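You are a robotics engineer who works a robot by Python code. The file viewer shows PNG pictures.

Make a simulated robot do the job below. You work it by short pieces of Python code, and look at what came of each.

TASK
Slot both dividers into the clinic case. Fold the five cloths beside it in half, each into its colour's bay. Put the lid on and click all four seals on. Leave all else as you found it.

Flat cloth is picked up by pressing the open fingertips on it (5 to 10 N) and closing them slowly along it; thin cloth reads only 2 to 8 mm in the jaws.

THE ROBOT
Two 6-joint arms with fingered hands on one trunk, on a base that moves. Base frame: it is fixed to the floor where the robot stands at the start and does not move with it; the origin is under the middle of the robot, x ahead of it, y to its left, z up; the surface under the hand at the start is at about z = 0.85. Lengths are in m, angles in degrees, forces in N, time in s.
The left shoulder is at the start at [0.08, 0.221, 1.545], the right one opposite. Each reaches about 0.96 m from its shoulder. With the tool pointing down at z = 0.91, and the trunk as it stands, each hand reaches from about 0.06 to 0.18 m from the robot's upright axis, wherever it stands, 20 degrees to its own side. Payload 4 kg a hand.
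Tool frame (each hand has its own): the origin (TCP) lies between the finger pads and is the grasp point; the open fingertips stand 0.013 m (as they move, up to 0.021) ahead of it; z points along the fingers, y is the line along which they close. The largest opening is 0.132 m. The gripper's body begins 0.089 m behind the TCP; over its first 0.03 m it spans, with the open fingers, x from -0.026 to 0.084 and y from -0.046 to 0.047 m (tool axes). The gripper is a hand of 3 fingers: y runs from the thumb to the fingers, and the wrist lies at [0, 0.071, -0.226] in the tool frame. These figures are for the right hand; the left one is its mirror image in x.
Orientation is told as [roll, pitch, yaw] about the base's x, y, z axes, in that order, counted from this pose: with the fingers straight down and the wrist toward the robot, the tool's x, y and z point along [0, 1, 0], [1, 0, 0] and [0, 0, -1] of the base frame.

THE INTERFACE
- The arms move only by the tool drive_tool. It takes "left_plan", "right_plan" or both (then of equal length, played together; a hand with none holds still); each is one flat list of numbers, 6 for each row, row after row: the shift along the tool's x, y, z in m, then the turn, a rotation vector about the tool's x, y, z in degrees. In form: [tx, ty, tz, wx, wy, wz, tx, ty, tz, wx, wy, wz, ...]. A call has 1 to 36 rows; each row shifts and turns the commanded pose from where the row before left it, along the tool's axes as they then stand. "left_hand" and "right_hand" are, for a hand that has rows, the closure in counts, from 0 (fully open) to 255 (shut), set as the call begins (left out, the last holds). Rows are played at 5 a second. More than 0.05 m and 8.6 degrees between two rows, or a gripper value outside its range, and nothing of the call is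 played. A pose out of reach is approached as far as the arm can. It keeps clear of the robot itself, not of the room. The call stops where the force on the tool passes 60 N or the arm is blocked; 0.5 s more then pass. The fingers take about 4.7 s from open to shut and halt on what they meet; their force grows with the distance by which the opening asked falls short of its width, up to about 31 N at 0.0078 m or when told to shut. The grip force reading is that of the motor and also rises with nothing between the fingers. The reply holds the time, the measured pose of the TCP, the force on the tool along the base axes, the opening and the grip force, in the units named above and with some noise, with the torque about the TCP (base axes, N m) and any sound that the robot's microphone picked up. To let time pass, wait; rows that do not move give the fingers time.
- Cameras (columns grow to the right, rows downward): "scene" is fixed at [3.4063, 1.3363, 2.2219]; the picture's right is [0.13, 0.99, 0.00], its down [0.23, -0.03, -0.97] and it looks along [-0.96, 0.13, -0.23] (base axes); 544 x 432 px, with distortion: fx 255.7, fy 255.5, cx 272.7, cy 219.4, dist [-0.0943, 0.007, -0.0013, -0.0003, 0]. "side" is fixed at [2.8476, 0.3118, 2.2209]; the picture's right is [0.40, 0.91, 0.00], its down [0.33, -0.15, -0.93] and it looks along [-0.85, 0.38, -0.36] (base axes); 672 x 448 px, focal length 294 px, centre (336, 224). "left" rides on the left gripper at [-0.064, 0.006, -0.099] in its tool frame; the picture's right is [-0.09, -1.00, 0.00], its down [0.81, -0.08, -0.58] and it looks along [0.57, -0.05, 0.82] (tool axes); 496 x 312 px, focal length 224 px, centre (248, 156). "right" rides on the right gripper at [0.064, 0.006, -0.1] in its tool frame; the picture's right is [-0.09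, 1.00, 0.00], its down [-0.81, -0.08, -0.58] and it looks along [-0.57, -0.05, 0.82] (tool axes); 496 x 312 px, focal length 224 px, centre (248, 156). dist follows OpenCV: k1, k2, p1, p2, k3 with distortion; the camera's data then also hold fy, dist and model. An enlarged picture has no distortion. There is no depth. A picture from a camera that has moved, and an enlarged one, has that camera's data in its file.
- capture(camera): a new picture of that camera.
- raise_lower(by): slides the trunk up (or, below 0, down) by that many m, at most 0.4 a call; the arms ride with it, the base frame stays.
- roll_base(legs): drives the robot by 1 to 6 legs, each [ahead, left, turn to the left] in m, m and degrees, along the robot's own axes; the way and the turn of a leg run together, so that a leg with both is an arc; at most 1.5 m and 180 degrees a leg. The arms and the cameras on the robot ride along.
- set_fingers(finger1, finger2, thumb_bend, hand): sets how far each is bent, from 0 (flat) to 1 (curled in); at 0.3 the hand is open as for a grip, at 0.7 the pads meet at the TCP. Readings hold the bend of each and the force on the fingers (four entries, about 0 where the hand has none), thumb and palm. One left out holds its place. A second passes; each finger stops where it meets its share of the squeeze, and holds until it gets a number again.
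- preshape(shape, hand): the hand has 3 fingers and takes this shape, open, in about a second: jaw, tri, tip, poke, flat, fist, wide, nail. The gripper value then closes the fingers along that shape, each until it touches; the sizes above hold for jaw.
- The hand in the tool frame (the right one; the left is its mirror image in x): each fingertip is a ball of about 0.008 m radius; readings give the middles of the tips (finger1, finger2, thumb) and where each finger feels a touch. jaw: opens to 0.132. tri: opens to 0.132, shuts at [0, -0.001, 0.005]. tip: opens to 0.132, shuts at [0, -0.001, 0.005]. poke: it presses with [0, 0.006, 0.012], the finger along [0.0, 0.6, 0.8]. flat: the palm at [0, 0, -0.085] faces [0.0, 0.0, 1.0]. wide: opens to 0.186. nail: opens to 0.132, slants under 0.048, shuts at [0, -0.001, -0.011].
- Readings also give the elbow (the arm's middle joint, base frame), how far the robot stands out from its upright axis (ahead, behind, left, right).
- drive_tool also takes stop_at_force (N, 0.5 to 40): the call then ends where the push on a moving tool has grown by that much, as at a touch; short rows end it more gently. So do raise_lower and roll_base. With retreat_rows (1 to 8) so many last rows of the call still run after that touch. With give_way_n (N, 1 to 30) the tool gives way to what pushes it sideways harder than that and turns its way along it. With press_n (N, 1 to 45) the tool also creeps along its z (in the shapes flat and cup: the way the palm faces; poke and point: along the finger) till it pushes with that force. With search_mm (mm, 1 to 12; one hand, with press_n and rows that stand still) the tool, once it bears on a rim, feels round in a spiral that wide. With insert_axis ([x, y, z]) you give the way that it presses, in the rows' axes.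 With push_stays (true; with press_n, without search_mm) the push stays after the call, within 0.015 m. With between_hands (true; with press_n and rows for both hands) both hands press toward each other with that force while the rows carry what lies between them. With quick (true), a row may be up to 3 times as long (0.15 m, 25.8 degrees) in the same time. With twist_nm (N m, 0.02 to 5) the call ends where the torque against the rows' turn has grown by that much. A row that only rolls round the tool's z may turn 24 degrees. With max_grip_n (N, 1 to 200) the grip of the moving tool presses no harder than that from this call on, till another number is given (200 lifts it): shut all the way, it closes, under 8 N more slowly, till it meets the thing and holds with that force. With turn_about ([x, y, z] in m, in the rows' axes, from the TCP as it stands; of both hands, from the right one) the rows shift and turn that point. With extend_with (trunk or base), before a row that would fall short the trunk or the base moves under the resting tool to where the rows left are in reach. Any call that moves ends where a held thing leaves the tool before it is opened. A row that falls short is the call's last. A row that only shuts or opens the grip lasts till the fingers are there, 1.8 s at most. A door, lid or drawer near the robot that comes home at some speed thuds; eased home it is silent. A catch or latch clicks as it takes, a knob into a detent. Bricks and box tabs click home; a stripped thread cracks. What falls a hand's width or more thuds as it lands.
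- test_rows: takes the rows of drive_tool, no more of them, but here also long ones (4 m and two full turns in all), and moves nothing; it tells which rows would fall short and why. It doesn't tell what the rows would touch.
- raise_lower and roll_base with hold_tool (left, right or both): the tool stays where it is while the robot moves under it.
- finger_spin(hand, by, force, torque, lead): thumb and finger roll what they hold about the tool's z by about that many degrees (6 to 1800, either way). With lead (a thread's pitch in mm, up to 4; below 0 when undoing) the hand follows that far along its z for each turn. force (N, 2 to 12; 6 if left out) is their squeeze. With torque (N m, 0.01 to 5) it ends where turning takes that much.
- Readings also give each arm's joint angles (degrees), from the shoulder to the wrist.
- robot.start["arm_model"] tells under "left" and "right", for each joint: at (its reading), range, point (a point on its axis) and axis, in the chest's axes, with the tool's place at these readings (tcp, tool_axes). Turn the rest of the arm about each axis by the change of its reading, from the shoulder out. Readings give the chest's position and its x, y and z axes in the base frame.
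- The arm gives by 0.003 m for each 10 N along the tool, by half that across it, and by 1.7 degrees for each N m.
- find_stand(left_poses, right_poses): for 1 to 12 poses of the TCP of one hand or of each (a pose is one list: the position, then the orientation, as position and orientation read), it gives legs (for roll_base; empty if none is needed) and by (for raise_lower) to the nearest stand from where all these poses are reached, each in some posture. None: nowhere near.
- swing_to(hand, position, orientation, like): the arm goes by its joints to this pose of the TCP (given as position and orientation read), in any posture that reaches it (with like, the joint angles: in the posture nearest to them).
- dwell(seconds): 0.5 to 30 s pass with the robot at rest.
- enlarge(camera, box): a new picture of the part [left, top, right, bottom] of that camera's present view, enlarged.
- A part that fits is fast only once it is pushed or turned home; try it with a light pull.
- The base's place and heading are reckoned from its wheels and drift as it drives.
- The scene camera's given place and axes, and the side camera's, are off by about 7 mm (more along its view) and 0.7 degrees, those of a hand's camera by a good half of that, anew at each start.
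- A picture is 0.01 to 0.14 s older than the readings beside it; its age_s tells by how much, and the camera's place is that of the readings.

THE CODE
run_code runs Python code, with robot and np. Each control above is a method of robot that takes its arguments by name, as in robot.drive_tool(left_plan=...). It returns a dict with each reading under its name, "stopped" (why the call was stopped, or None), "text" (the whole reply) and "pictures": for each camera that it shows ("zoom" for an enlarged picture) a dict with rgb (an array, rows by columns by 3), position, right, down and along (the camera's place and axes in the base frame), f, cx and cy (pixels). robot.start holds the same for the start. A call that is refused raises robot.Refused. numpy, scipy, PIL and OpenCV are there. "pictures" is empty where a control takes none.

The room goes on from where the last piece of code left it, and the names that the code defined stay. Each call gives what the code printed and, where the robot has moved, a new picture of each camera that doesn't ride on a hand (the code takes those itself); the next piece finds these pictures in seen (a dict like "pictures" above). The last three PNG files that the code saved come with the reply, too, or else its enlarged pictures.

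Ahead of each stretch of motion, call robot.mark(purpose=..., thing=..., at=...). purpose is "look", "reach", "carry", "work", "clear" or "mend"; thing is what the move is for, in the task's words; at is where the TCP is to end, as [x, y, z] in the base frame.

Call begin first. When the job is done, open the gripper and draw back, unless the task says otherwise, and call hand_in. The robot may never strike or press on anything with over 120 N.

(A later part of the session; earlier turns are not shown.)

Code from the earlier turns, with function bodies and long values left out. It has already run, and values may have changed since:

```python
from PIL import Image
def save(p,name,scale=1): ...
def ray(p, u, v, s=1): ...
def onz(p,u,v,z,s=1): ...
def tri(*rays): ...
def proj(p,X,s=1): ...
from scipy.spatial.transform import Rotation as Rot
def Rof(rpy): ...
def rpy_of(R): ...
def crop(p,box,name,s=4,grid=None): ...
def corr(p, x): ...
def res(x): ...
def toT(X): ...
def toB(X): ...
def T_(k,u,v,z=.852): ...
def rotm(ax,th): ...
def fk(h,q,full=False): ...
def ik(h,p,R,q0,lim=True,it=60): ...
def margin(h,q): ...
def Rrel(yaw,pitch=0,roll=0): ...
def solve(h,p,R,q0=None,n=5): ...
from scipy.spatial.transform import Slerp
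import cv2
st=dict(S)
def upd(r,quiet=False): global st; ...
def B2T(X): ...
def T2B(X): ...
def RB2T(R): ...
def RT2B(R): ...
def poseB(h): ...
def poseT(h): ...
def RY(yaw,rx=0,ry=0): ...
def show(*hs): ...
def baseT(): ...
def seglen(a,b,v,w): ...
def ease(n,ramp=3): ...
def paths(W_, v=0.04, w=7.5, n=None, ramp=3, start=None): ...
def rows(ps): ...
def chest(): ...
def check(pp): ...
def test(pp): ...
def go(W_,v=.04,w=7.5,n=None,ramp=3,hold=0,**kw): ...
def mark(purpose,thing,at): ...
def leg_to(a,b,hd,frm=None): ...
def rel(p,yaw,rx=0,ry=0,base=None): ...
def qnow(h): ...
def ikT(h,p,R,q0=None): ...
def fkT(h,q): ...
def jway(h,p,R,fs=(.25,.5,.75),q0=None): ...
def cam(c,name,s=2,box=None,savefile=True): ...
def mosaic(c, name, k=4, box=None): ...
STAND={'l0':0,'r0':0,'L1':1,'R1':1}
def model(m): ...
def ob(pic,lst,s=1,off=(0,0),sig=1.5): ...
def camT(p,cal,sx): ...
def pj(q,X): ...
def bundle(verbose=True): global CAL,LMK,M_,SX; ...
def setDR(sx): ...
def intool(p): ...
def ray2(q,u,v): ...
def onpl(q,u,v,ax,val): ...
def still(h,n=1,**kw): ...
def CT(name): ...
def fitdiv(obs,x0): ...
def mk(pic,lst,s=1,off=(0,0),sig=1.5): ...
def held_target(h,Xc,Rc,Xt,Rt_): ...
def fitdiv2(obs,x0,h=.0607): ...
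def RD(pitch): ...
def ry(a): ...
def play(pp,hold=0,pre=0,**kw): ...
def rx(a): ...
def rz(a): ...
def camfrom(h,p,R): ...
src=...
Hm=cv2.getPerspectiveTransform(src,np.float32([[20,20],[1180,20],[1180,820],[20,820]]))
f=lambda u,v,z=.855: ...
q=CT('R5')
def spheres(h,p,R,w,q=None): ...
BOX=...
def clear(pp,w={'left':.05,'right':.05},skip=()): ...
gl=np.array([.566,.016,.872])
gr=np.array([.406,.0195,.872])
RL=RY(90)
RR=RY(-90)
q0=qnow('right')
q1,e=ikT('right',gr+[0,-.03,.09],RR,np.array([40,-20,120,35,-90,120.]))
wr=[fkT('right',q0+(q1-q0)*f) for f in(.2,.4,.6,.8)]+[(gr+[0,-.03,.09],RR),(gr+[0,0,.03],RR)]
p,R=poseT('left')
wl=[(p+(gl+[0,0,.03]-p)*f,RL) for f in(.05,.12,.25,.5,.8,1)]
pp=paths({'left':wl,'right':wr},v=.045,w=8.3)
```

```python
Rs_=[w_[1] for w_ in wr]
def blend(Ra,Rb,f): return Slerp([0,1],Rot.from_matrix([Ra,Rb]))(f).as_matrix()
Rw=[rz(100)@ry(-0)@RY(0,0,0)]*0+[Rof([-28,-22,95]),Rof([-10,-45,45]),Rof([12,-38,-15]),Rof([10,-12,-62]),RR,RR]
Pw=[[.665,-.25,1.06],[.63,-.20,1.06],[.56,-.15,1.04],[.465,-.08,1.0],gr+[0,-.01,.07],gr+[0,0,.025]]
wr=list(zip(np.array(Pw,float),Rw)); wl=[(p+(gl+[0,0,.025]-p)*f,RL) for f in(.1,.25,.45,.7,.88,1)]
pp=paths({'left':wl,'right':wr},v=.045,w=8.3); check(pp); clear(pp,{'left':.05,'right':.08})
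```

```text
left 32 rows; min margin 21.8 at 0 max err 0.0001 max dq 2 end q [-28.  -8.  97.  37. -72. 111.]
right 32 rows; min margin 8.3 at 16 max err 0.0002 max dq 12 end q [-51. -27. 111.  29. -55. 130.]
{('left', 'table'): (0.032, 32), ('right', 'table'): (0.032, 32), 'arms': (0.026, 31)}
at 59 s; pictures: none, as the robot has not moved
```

```python
mark('reach','green cloth',gr)
play(pp,right_hand=158); print(st['left_fingertips'],st['right_fingertips'])
cam('left','l3'); cam('right','r3'); cam('side','S6',2,[170,235,262,296]);
```

```text
t 65.9 stopped: None
  | left joints allow a turn about the tool's z of: [70.0, -40.0]
  | right joints allow a turn about the tool's z of: [20.0, -90.0]
left [0.5657 0.0187 0.8968] [ 0.   0.  89.9] F [1.7 1.5 1.3] M [-0.25  0.26 -0.06] w 0.0498 g 0.0 ff [0.0, 0.0, 0.0, 0.0, 0.0, 0.1] q [-27.9, -8.8, 0.0, 97.5, 36.9, -71.7, 110.8]
right [0.4056 0.022  0.897 ] [  0.   -0.3 -90. ] F [ 0.6 -0.5  0.1] M [0.09 0.1  0.03] w 0.0503 g 0.1 ff [0.0, 0.1, 0.0, 0.0, 0.0, 0.0] q [-51.8, -27.4, 0.0, 111.7, 28.6, -54.6, 131.7]
[[-0.0122, 0.0331, 0.0051], [0.0114, 0.033, 0.0055], [-0.0012, -0.0345, 0.0044]] [[0.012, 0.0335, 0.0054], [-0.0119, 0.0328, 0.0045], [-0.0002, -0.0352, 0.0043]]
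at 66 s; pictures: scene, side, l3.png, r3.png, S6.png
```

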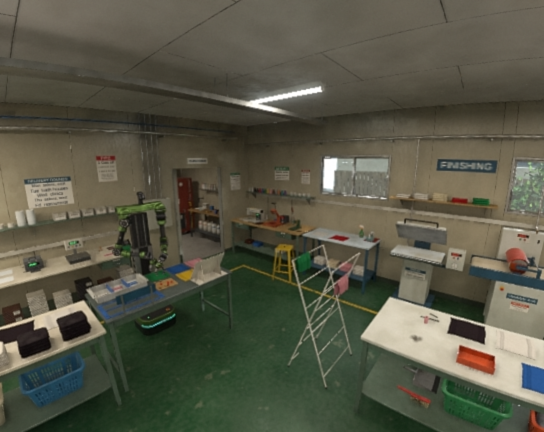

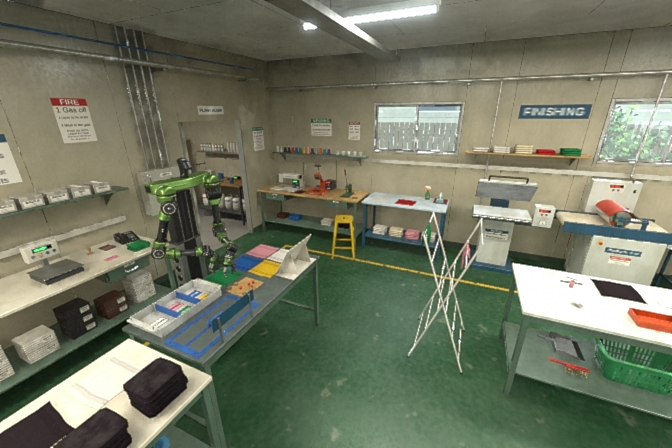

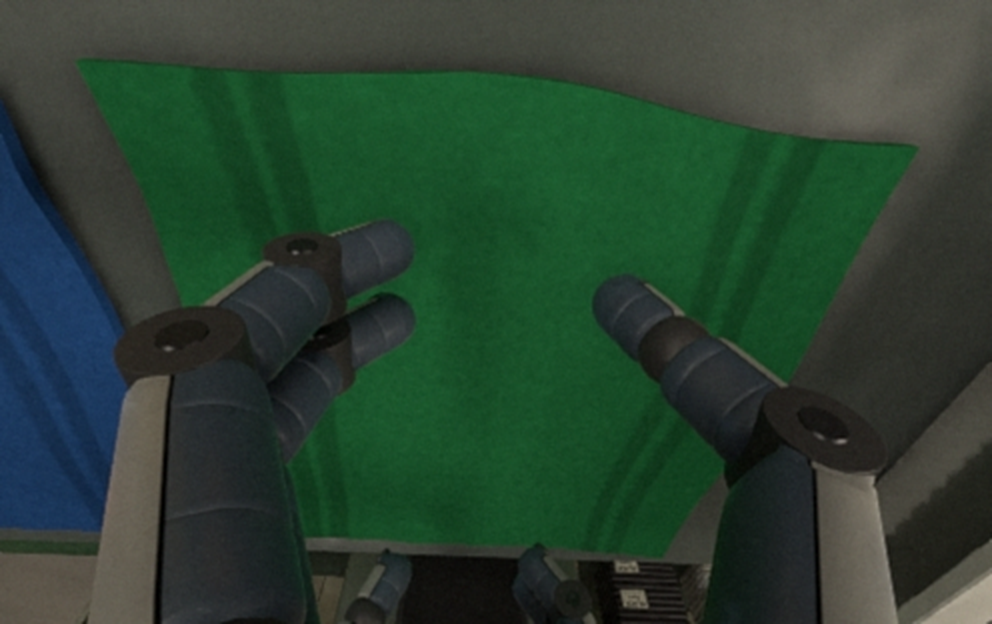

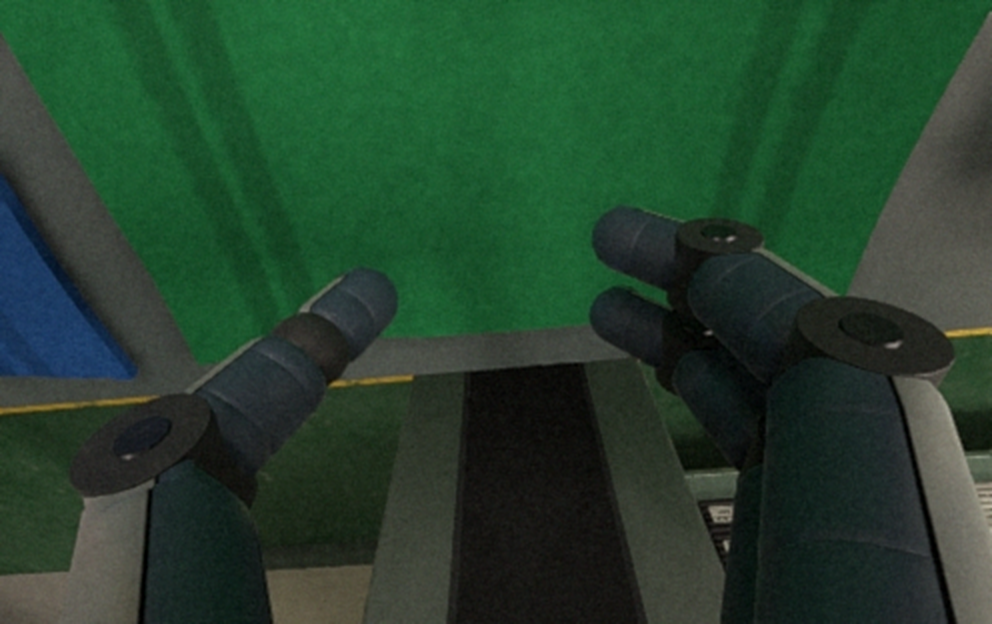

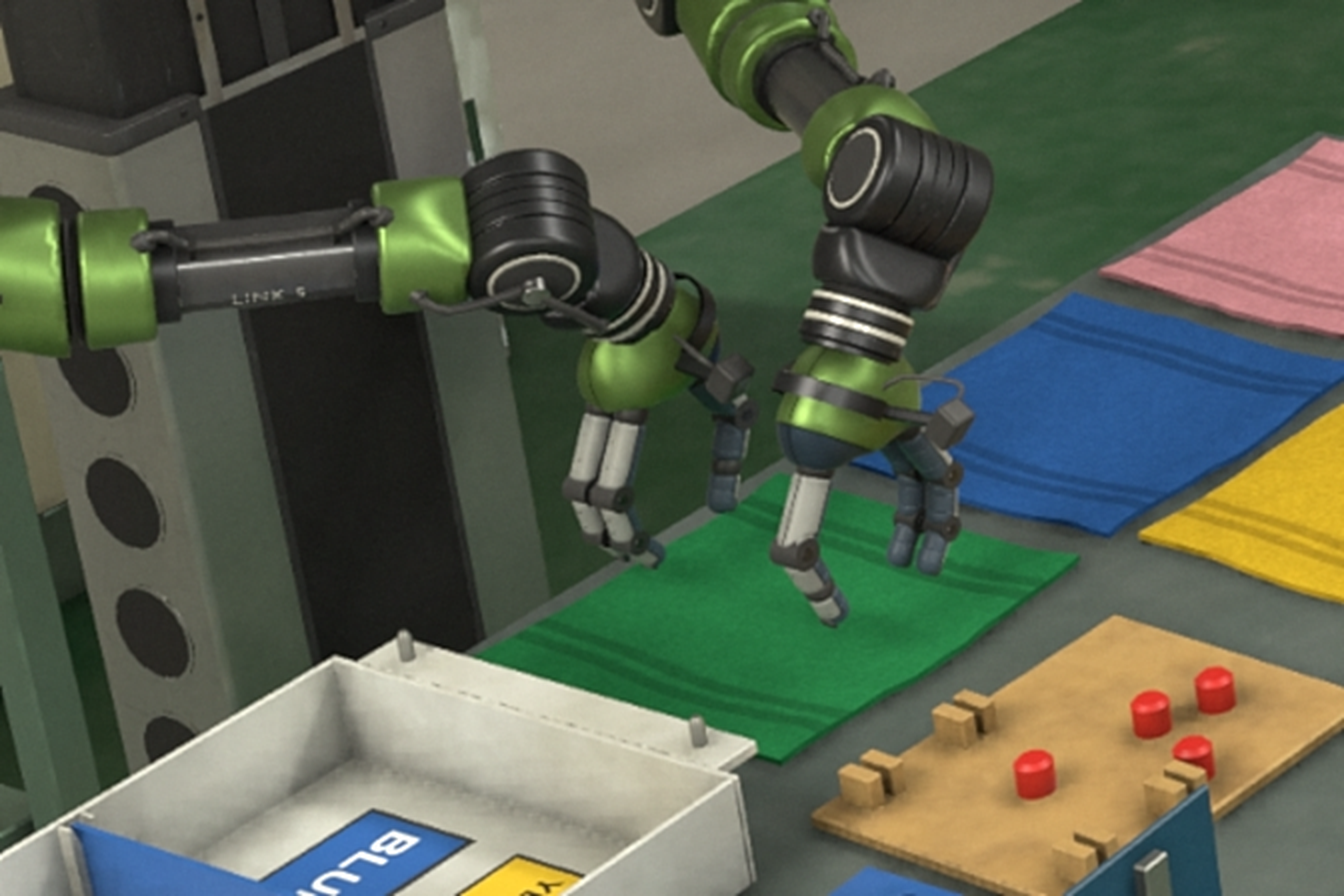

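```python
STAND.update(l3=2,r3=2)
def pt(name,u,v,z=.855,s=2): return onpl(CT(name),(u+.5)/s-.5,(v+.5)/s-.5,2,z)[:2]
print([pt('l3',*x) for x in[(78,60),(150,210),(180,300),(917,146),(800,365),(665,555)]]); print([pt('r3',*x) for x in[(0,35),(195,360),(990,15),(850,290),(500,333)]])
gl=np.array([.566,.0165,.871]); gr=np.array([.406,.0195,.871])
mark('reach','green cloth',gr)
go({'left':[(gl,RL)],'right':[(gr,RR)]},v=.012,ramp=2)
still(['left','right'],5,press_n=7); print(st['left_fingertips'],st['right_fingertips'])
```

```text
[array([0.6096, 0.1411]), array([0.5662, 0.1366]), array([0.5301, 0.1378]), array([ 0.6076, -0.1063]), array([ 0.5179, -0.1126]), array([ 0.3598, -0.1027])]
[array([0.4729, 0.1449]), array([0.36  , 0.1478]), array([ 0.4531, -0.1111]), array([ 0.3701, -0.1052]), array([0.3623, 0.023 ])]
t 67.0 stopped: None
  | left joints allow a turn about the tool's z of: [80.0, -40.0]
  | right joints allow a turn about the tool's z of: [20.0, -100.0]
left [0.5664 0.0158 0.8714] [ 0.1 -0.1 89.9] F [1.3 1.5 1.2] M [-0.25  0.2  -0.03] w 0.0498 g 0.0 ff [0.0, 0.1, 0.0, 0.0, 0.0, 0.0] q [-28.3, -7.9, 0.0, 92.2, 37.8, -68.1, 108.4]
right [0.4064 0.0198 0.8716] [  0.3   0.  -90. ] F [ 0.3 -0.4  0. ] M [0.06 0.04 0.02] w 0.0503 g 0.0 ff [0.1, 0.0, 0.0, 0.0, 0.1, 0.0] q [-51.3, -26.8, 0.0, 106.9, 30.6, -50.8, 128.2]
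t 68.4 stopped: None
  | left joints allow a turn about the tool's z of: [90.0, -40.0]
  | right joints allow a turn about the tool's z of: [20.0, -100.0]
left [0.5664 0.016  0.8668] [ 0.   0.  89.9] F [1.3 1.1 4. ] M [-0.17  0.24 -0.04] w 0.05 g 0.0 ff [0.0, 0.0, 0.1, 0.1, 0.0, 0.0] q [-28.3, -7.7, 0.0, 91.3, 38.0, -67.4, 107.8]
right [0.4068 0.0201 0.8665] [  0.4   0.1 -90. ] F [ 0.  -0.3  6.9] M [-0.08  0.08  0.03] w 0.0505 g 0.0 ff [0.0, 0.0, 0.0, 0.0, 0.1, 0.0] q [-51.2, -26.5, 0.0, 105.8, 31.0, -50.2, 127.5]
[[-0.0122, 0.0331, 0.0051], [0.0114, 0.033, 0.0055], [-0.0012, -0.0345, 0.0044]] [[0.012, 0.0335, 0.0054], [-0.0119, 0.0328, 0.0045], [-0.0004, -0.0337, 0.0039]]
at 68 s; pictures: scene, side
```

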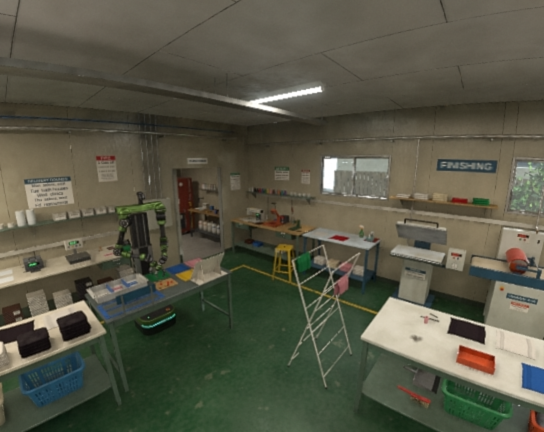

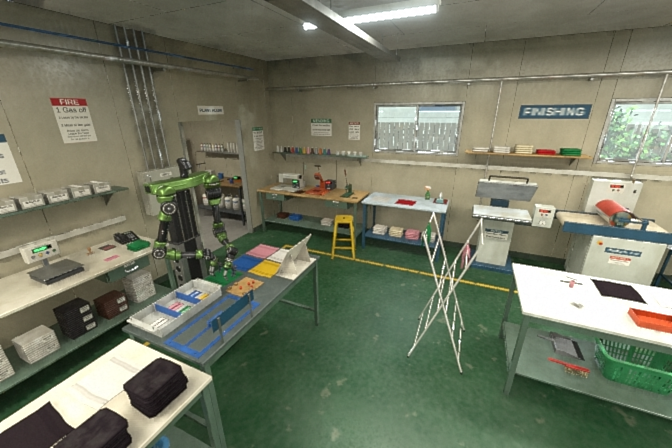

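```python
pl,Rl=poseT('left'); pr,Rr=poseT('right')
mark('work','green cloth',gr-[0,0,.005])
go({'left':[(pl,rx(1.0)@Rl)],'right':[(pr,rx(-.7)@Rr)]},n=2,ramp=1,hold=4,press_n=8); print(st['text'])
```

```text
t 69.8 stopped: None
  | left joints allow a turn about the tool's z of: [90.0, -40.0]
  | right joints allow a turn about the tool's z of: [20.0, -100.0]
left [0.5663 0.015  0.8663] [-0.1 -0.8 89.9] F [0.5 2.4 7.6] M [-0.16  0.21 -0.05] w 0.0498 g 0.0 ff [0.0, 0.1, 0.0, 0.0, 0.0, 0.0] q [-28.9, -7.5, 0.0, 91.1, 37.0, -67.3, 108.7]
right [0.4068 0.0202 0.8665] [  0.1  -0.4 -89.9] F [ 2.4 -1.3  8. ] M [-0.02  0.07  0.03] w 0.0503 g 0.1 ff [0.1, 0.0, 0.1, 0.0, 0.0, 0.0] q [-51.3, -26.3, 0.0, 105.8, 30.6, -50.8, 128.0]
t: 69.8
left_position: [0.4153, 0.3821, 0.8663]
left_orientation: [-0.1, -0.8, 131.1]
left_force: [-1.2, 2.1, 7.6]
left_mean force: [-0.84, 1.8, 7.42]
left_torque: [-0.26, 0.05, -0.05]
left_width: 0.0498
left_grasp_force: 0.0
left_shape: jaw
left_bend: [0.55, 0.55, 0.55]
left_finger forces: [0.0, 0.1, 0.0, 0.0, 0.0, 0.0]
left_fingertips: [[-0.0111, 0.033, 0.0057], [0.0121, 0.0326, 0.0054], [-0.0012, -0.0345, 0.0044]]
left_joint angles: [-28.9, -7.5, 0.0, 91.1, 37.0, -67.3, 108.7]
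left_elbow: [0.043, 0.359, 1.169]
right_position: [0.2919, 0.2809, 0.8665]
right_orientation: [0.1, -0.4, -48.7]
right_force: [2.7, 0.6, 8.0]
right_mean force: [2.51, 0.84, 8.27]
right_torque: [-0.06, 0.04, 0.03]
right_width: 0.0503
right_grasp_force: 0.1
right_shape: jaw
right_bend: [0.55, 0.55, 0.55]
right_finger forces: [0.1, 0.0, 0.1, 0.0, 0.0, 0.0]
right_fingertips: [[0.012, 0.0335, 0.0054], [-0.0119, 0.0328, 0.0045], [-0.0004, -0.0337, 0.0039]]
right_joint angles: [-51.3, -26.3, 0.0, 105.8, 30.6, -50.8, 128.0]
right_elbow: [0.353, -0.1, 1.192]
left joints allow a turn about the tool's z of: [90.0, -40.0]
right joints allow a turn about the tool's z of: [20.0, -100.0]
trunk travel left (down, up): [-0.798, 0.042]
robot x, y, heading: [0.1409, 0.1427, 41.5]
stands out: [0.45, 0.29, 0.32, 0.4]
chest position: [0.1409, 0.1433, 1.5453]
chest axes: [[0.7478, 0.664, -0.0003], [-0.664, 0.7478, 0.0003], [0.0004, 0.0, 1.0]]
at 70 s; pictures: scene, side
```

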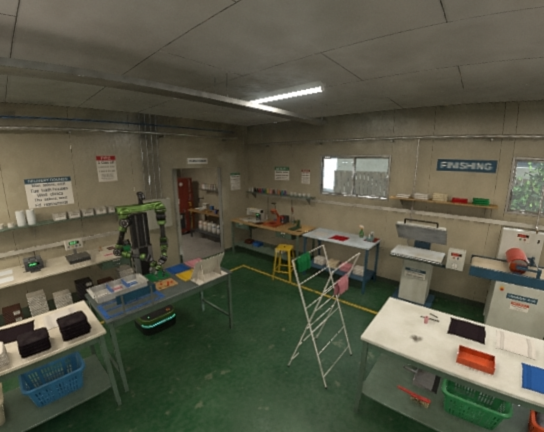

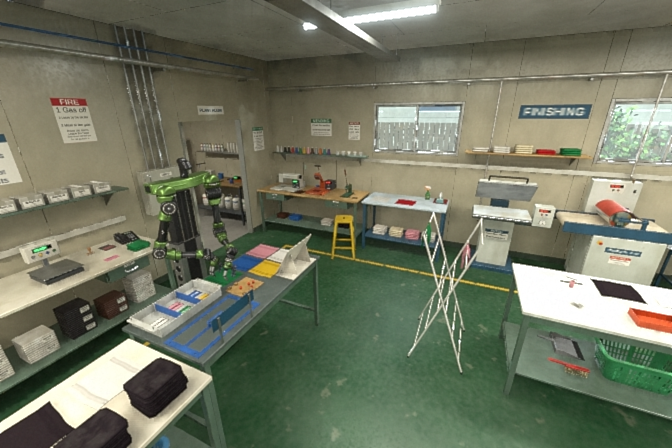

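```python
still(['left','right'],12,press_n=8,left_hand=255,right_hand=255); print(st['left_fingertips'],st['right_fingertips'])
cam('left','l3'); cam('right','r3'); cam('side','S6',2,[190,252,250,292]);
```

```text
t 74.6 stopped: None
  | left joints allow a turn about the tool's z of: [90.0, -40.0]
  | right joints allow a turn about the tool's z of: [20.0, -100.0]
left [0.5658 0.0159 0.8643] [-0.1 -0.8 89.9] F [0.  3.8 7.7] M [-0.18  0.22 -0.03] w 0.015 g 31.0 ff [0.1, 0.1, 0.1, 0.0, 0.1, 0.0] q [-28.8, -7.5, 0.0, 90.8, 37.1, -67.0, 108.3]
right [0.4066 0.0199 0.8644] [  0.1  -0.5 -89.9] F [ 0.6 -2.1  8.3] M [-0.09  0.15 -0.01] w 0.0163 g 30.9 ff [0.1, 0.0, 0.0, 0.0, 0.0, 0.1] q [-51.3, -26.2, 0.0, 105.4, 30.6, -50.5, 127.9]
[[-0.0119, 0.0041, 0.002], [0.0118, 0.007, 0.002], [0.0001, -0.012, -0.0007]] [[0.0119, 0.0125, 0.0034], [-0.0122, 0.0109, 0.0026], [0.0005, -0.0052, -0.0007]]
at 75 s; pictures: scene, side, l3.png, r3.png, S6.png
```

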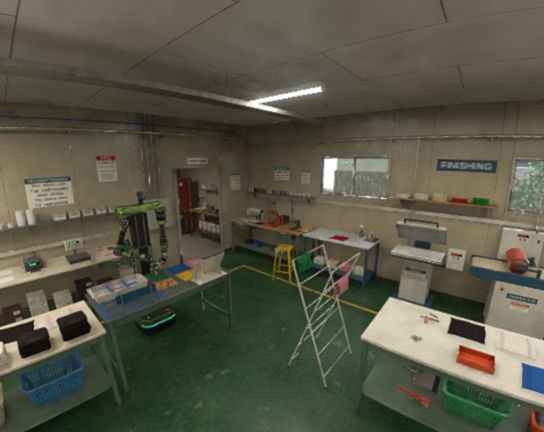

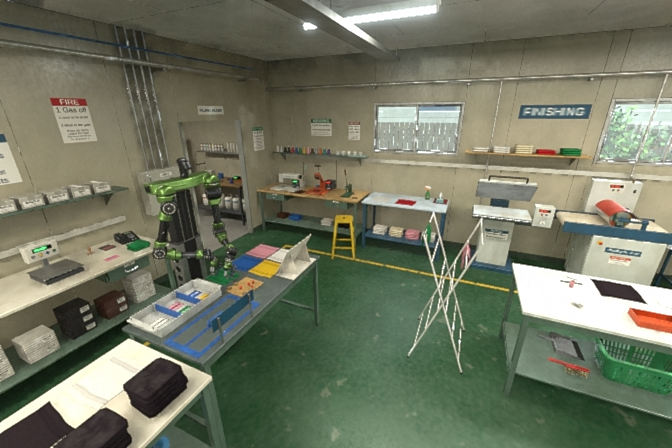

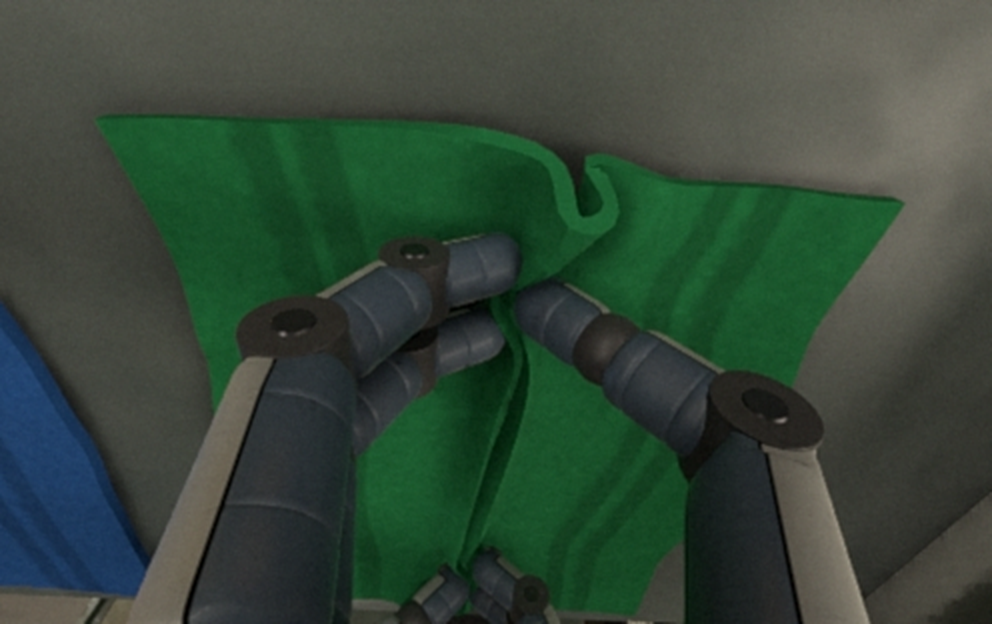

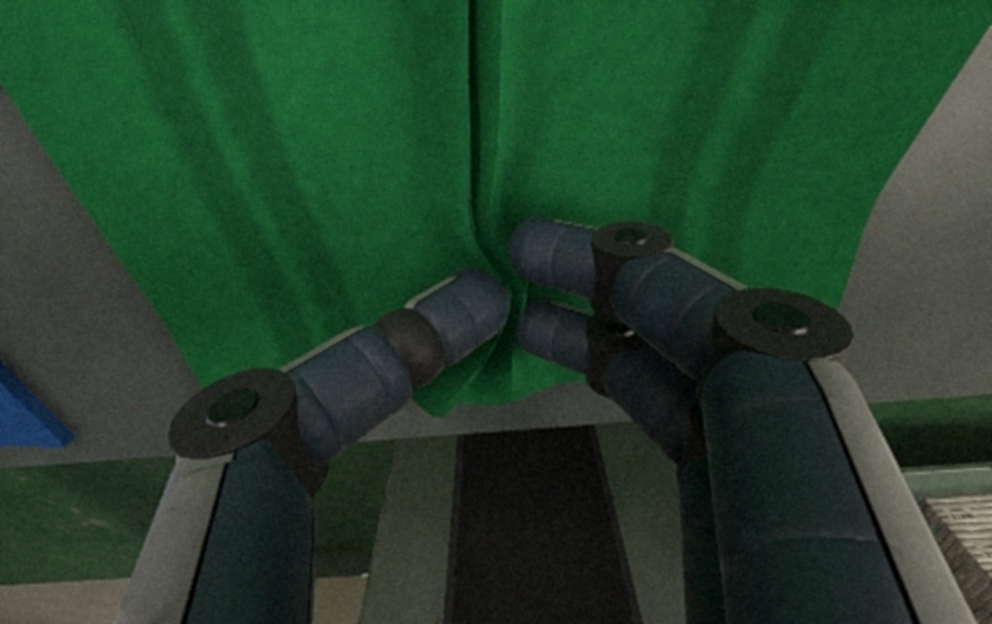

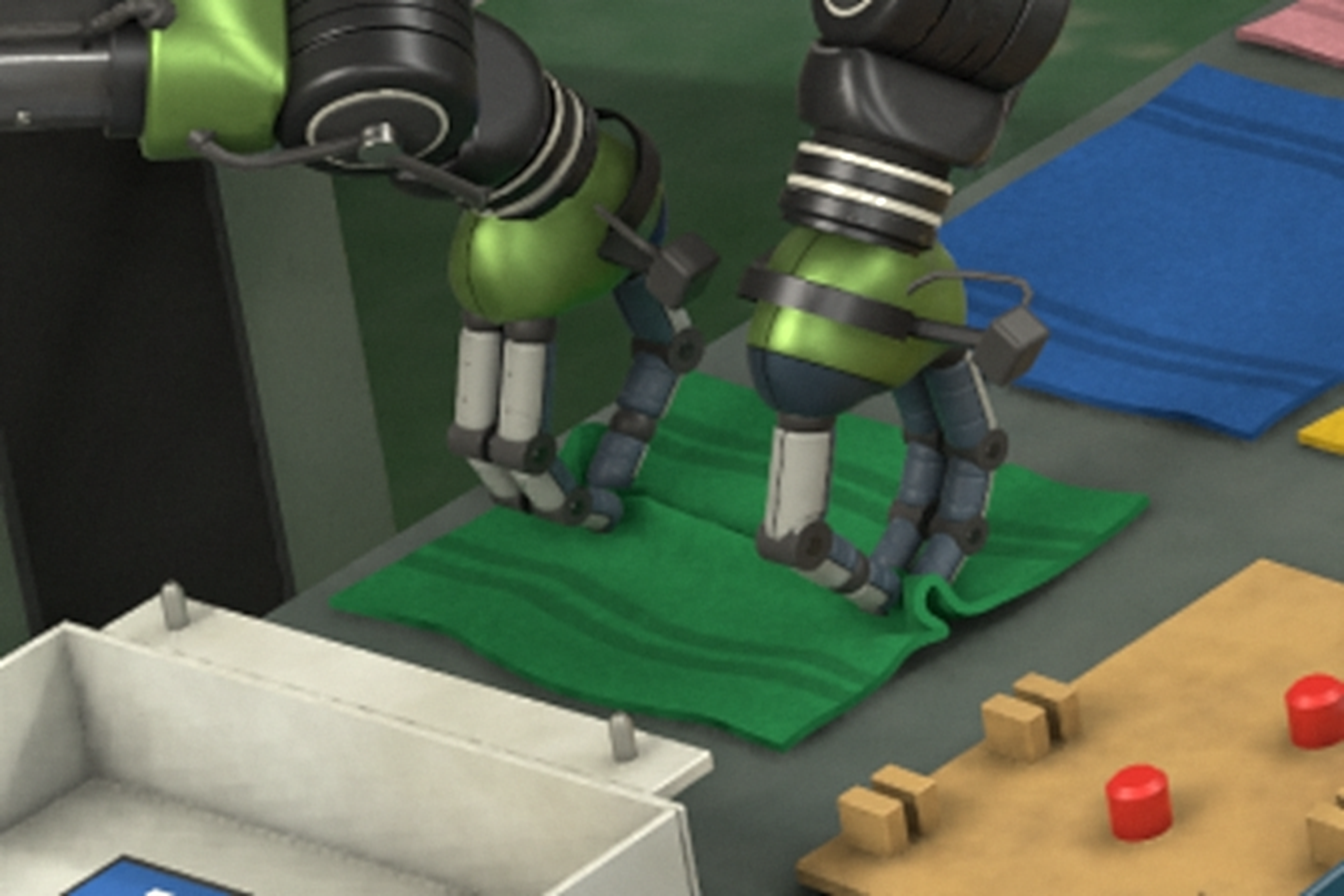

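```python
pl,Rl=poseT('left'); pr,Rr=poseT('right')
mark('work','green cloth (fold by lifting its middle)',pr+[0,0,.06])
go({'left':[(pl+[0,0,.06],Rl)],'right':[(pr+[0,0,.06],Rr)]},v=.009,ramp=3); print(st['left_fingertips'],st['right_fingertips'])
cam('left','l3'); cam('scene','C6',2,[130,250,185,294]); cam('side','S6',2,[185,247,251,291]);
```

```text
t 76.9 stopped: None
  | left joints allow a turn about the tool's z of: [60.0, -40.0]
  | right joints allow a turn about the tool's z of: [20.0, -80.0]
left [0.5659 0.016  0.9218] [ 0.  -0.8 89.9] F [-0.4  1.3  0.6] M [-0.17  0.24 -0.06] w 0.0145 g 31.2 ff [0.0, 0.0, 0.1, 0.0, 0.0, 0.1] q [-28.8, -8.8, 0.0, 101.8, 35.2, -74.9, 114.4]
right [0.4065 0.0197 0.9218] [  0.1  -0.5 -89.9] F [ 2.6 -0.3 -0.4] M [0.   0.09 0.01] w 0.0145 g 30.8 ff [0.0, 0.0, 0.0, 0.1, 0.0, 0.0] q [-51.4, -28.2, 0.0, 116.4, 27.5, -58.4, 133.3]
[[-0.0119, 0.0041, 0.002], [0.0117, 0.0068, 0.0017], [0.0001, -0.012, -0.0007]] [[0.0119, 0.0125, 0.0034], [-0.0122, 0.0109, 0.0026], [0.0003, -0.0064, -0.0022]]
at 77 s; pictures: scene, side, l3.png, C6.png, S6.png
```

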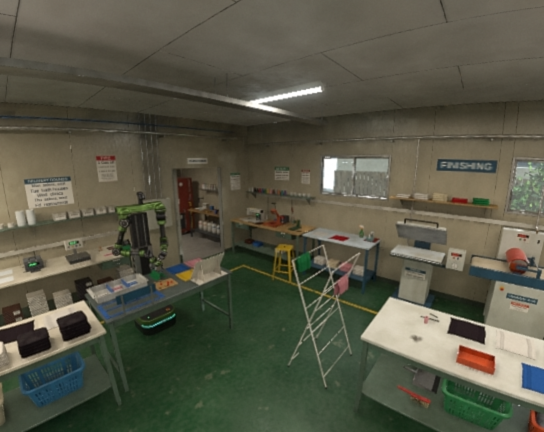

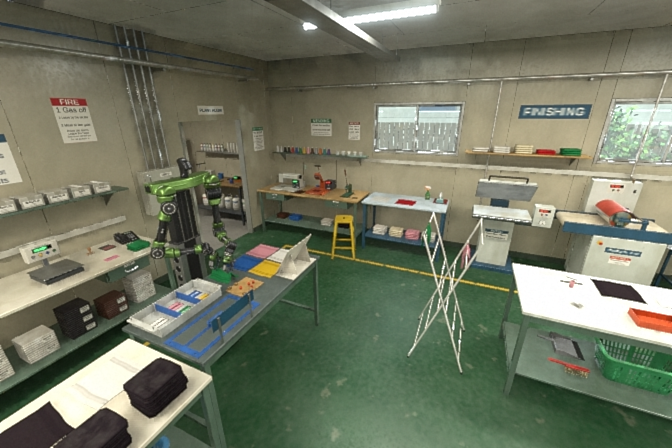

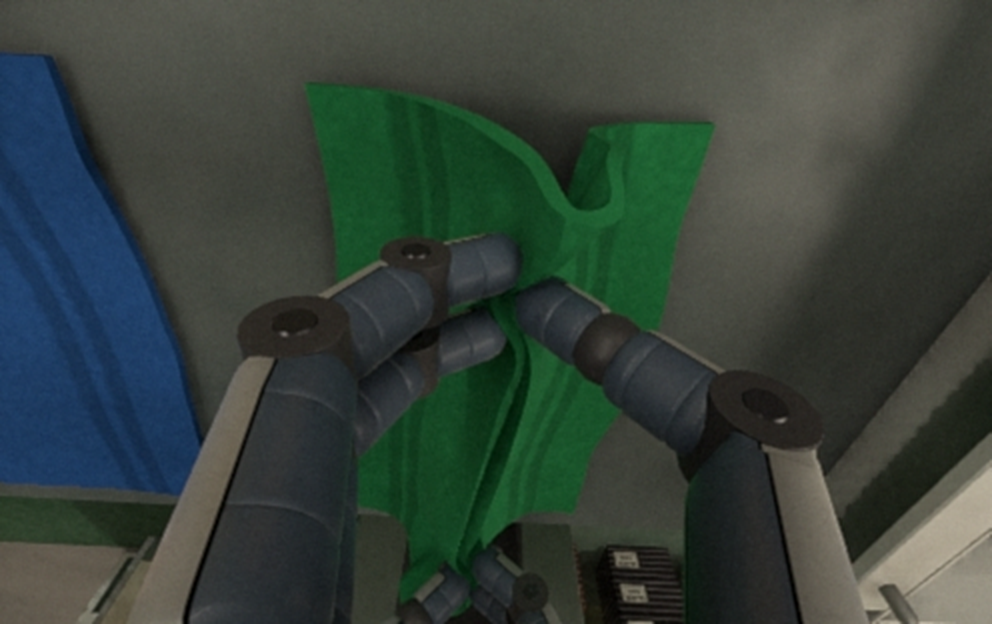

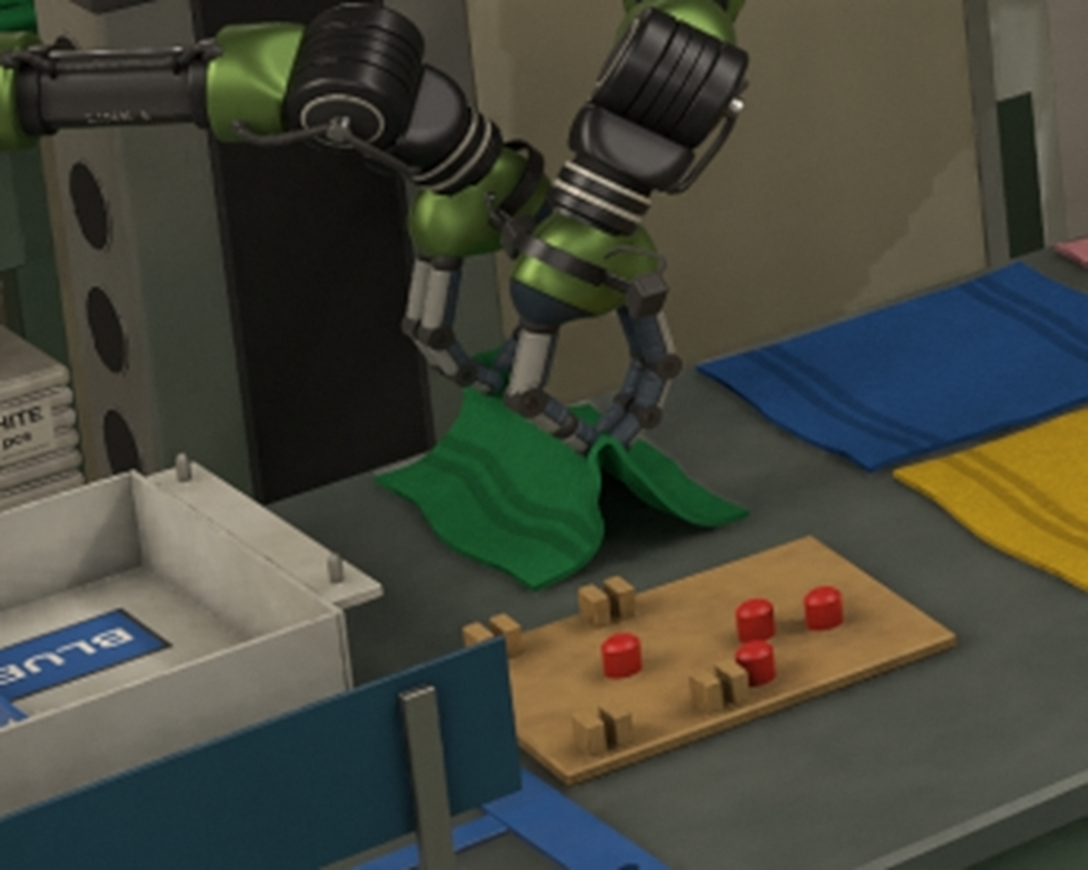

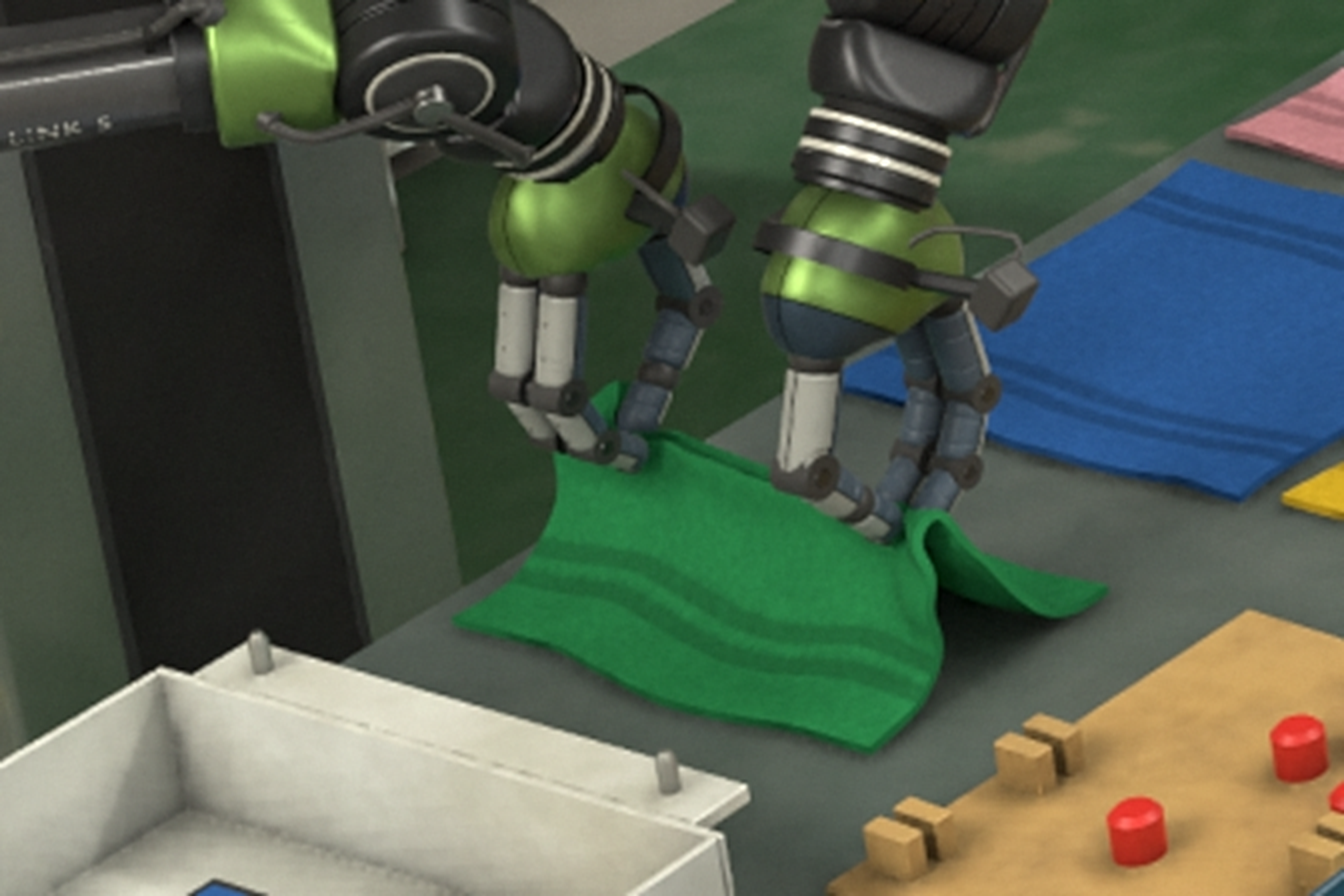

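```python
pl,Rl=poseT('left'); pr,Rr=poseT('right')
tl=np.array([.604,.016,1.07]); tr=np.array([.446,.018,1.07])
mark('work','green cloth (fold by lifting its middle)',tr)
pp=paths({'left':[(pl+[0,0,.07],Rl),(tl,RL)],'right':[(pr+[.001,0,.07],Rr),(tr,RR)]},v=.016); check(pp); play(pp)
cam('left','l3'); cam('scene','C6',2,[130,240,185,284]); cam('side','S6',2,[185,235,251,279]);
```

```text
left 12 rows; min margin 18.3 at 11 max err 0.0002 max dq 3 end q [-25.   0. 117.  36. -97. 126.]
right 12 rows; min margin 10.3 at 11 max err 0.0002 max dq 4 end q [-42. -21. 137.  29. -87. 138.]
t 79.8 stopped: None
  | left joints allow a turn about the tool's z of: [30.0, -40.0]
  | right joints allow a turn about the tool's z of: [30.0, -40.0]
left [0.6045 0.0156 1.0697] [ 0.   0.  90.2] F [0.3 1.4 0.5] M [-0.21  0.2  -0.05] w 0.014 g 30.6 ff [0.0, 0.0, 0.0, 0.0, 0.0, 0.1] q [-25.6, -0.3, 0.0, 118.1, 35.7, -96.4, 126.4]
right [0.4469 0.018  1.0698] [ -0.   -0.3 -89.8] F [ 1.3 -0.1 -1. ] M [-0.01  0.06  0.  ] w 0.0143 g 30.8 ff [0.0, 0.0, 0.0, 0.0, 0.0, 0.0] q [-42.8, -21.5, 0.0, 137.1, 27.8, -86.5, 138.7]
at 81 s; pictures: scene, side, l3.png, C6.png, S6.png
```

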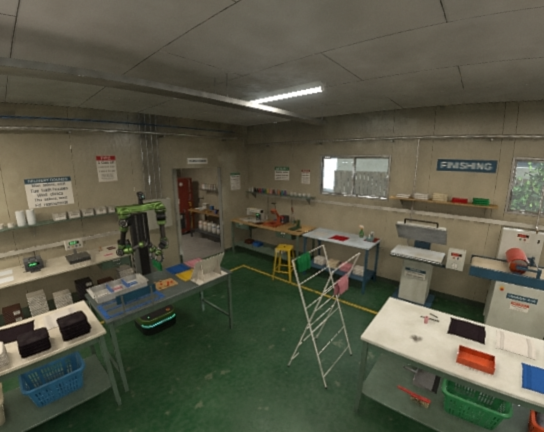

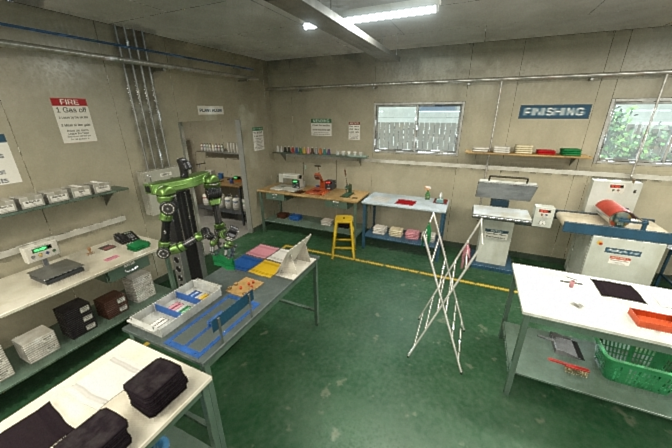

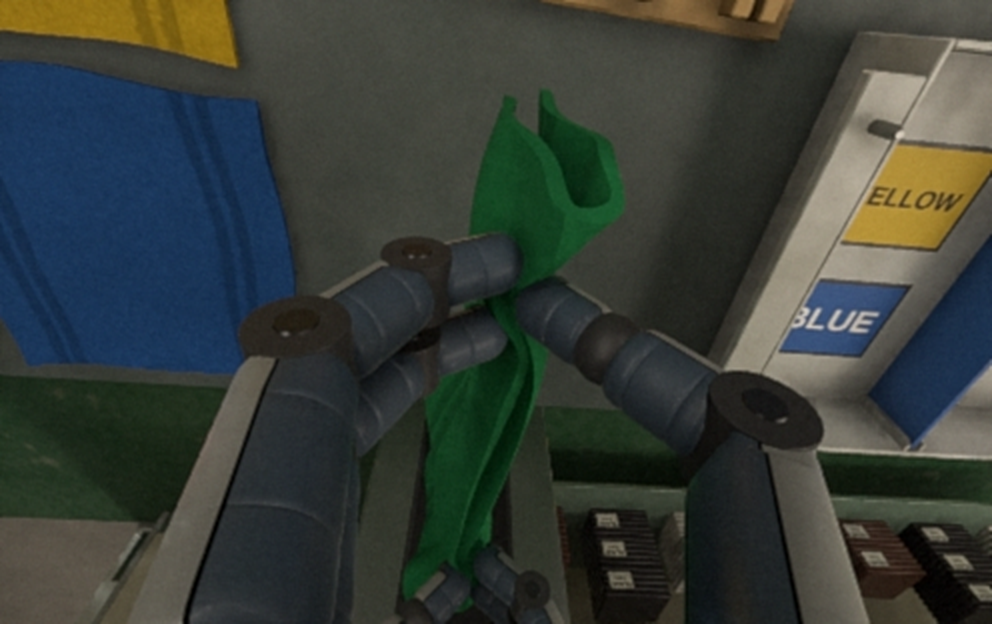

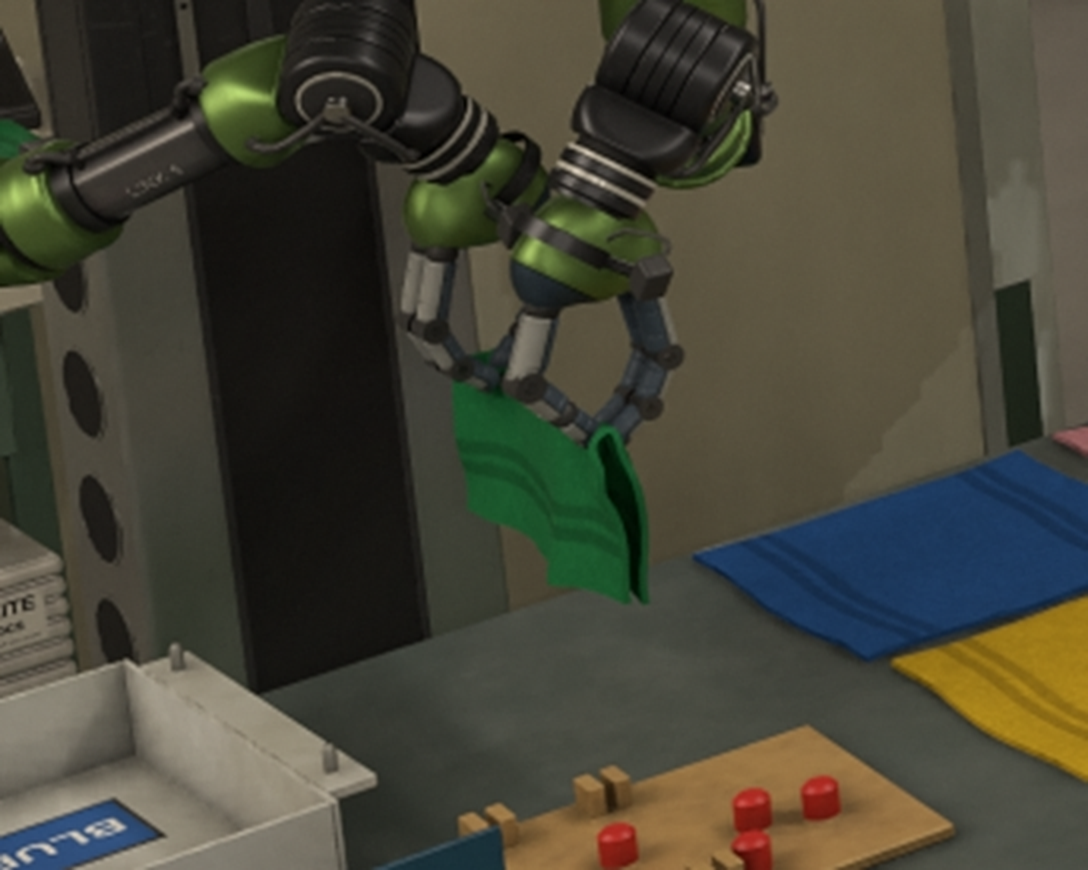

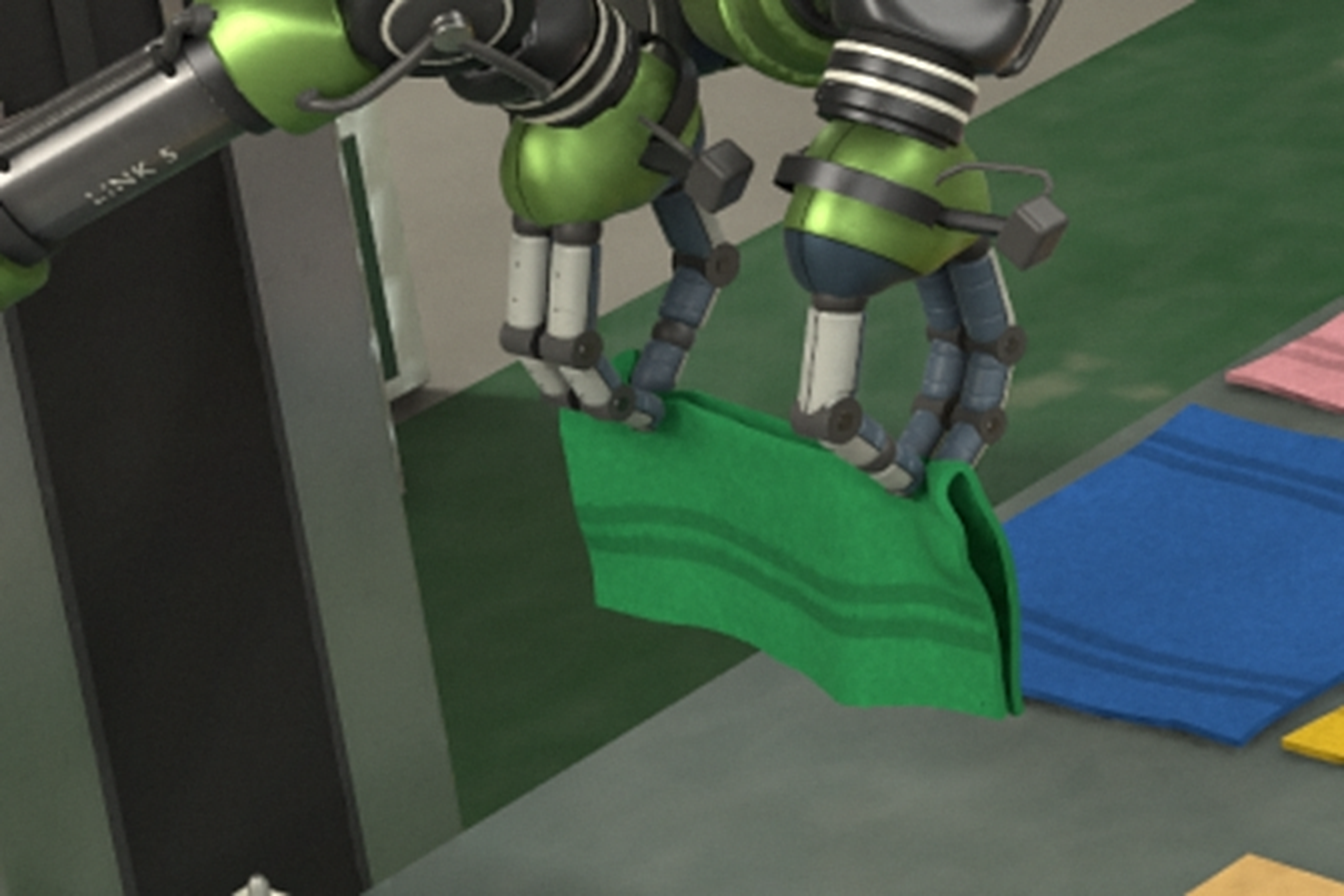

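```python
def tr2(n1,u1,v1,n2,u2,v2,s=2): return tri(ray2(CT(n1),(u1+.5)/s-.5,(v1+.5)/s-.5),ray2(CT(n2),(u2+.5)/s-.5,(v2+.5)/s-.5))
for a in[(1005,717,630,602),(1020,714,648,603),(597,604,469,512),(957,463,606,428),(843,705,549,584)]: print(tr2('S6',a[0],a[1],'C6',a[2],a[3]))
```

```text
(array([0.6423, 0.0011, 0.9644]), [0.0002, 0.0002])
(array([0.6367, 0.0149, 0.9572]), [0.0001, 0.0001])
(array([0.4085, 0.0067, 0.9607]), [0.002, 0.002])
(array([0.6369, 0.0006, 1.0814]), [0.0004, 0.0004])
(array([ 0.5707, -0.0168,  0.9625]), [0.0002, 0.0002])
at 81 s; pictures: none, as the robot has not moved
```

```python
mark('carry','green cloth',[.446,-.37,1.07])
upd(robot.roll_base(legs=[leg_to(.202,-.37,0)])); print(baseT()); show()
q=mosaic('left','L8'); STAND['L8']=3; save(q,'a.png',.6)
cam('side','S6',2,[140,265,212,313]);
```

```text
t 83.2 stopped: None
[ 0.2027 -0.3599 -0.3372]
left [ 0.6056 -0.3641  1.0699] [-0.   0.1 89.6] F [0.4 1.  1.1] M [-0.13  0.19 -0.04] w 0.014 g 31.0 ff [0.0, 0.0, 0.0, 0.0, 0.0, 0.0] q [-25.6, -0.3, 0.0, 118.2, 35.7, -96.5, 126.4]
right [ 0.4481 -0.3601  1.0698] [  0.1   0.  -90.5] F [ 1.3 -0.9 -0.4] M [0.13 0.04 0.01] w 0.0143 g 31.3 ff [0.1, 0.0, 0.0, 0.0, 0.0, 0.0] q [-42.6, -21.8, 0.0, 137.2, 28.2, -86.1, 138.3]
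at 84 s; pictures: scene, side, a.png, S6.png
```

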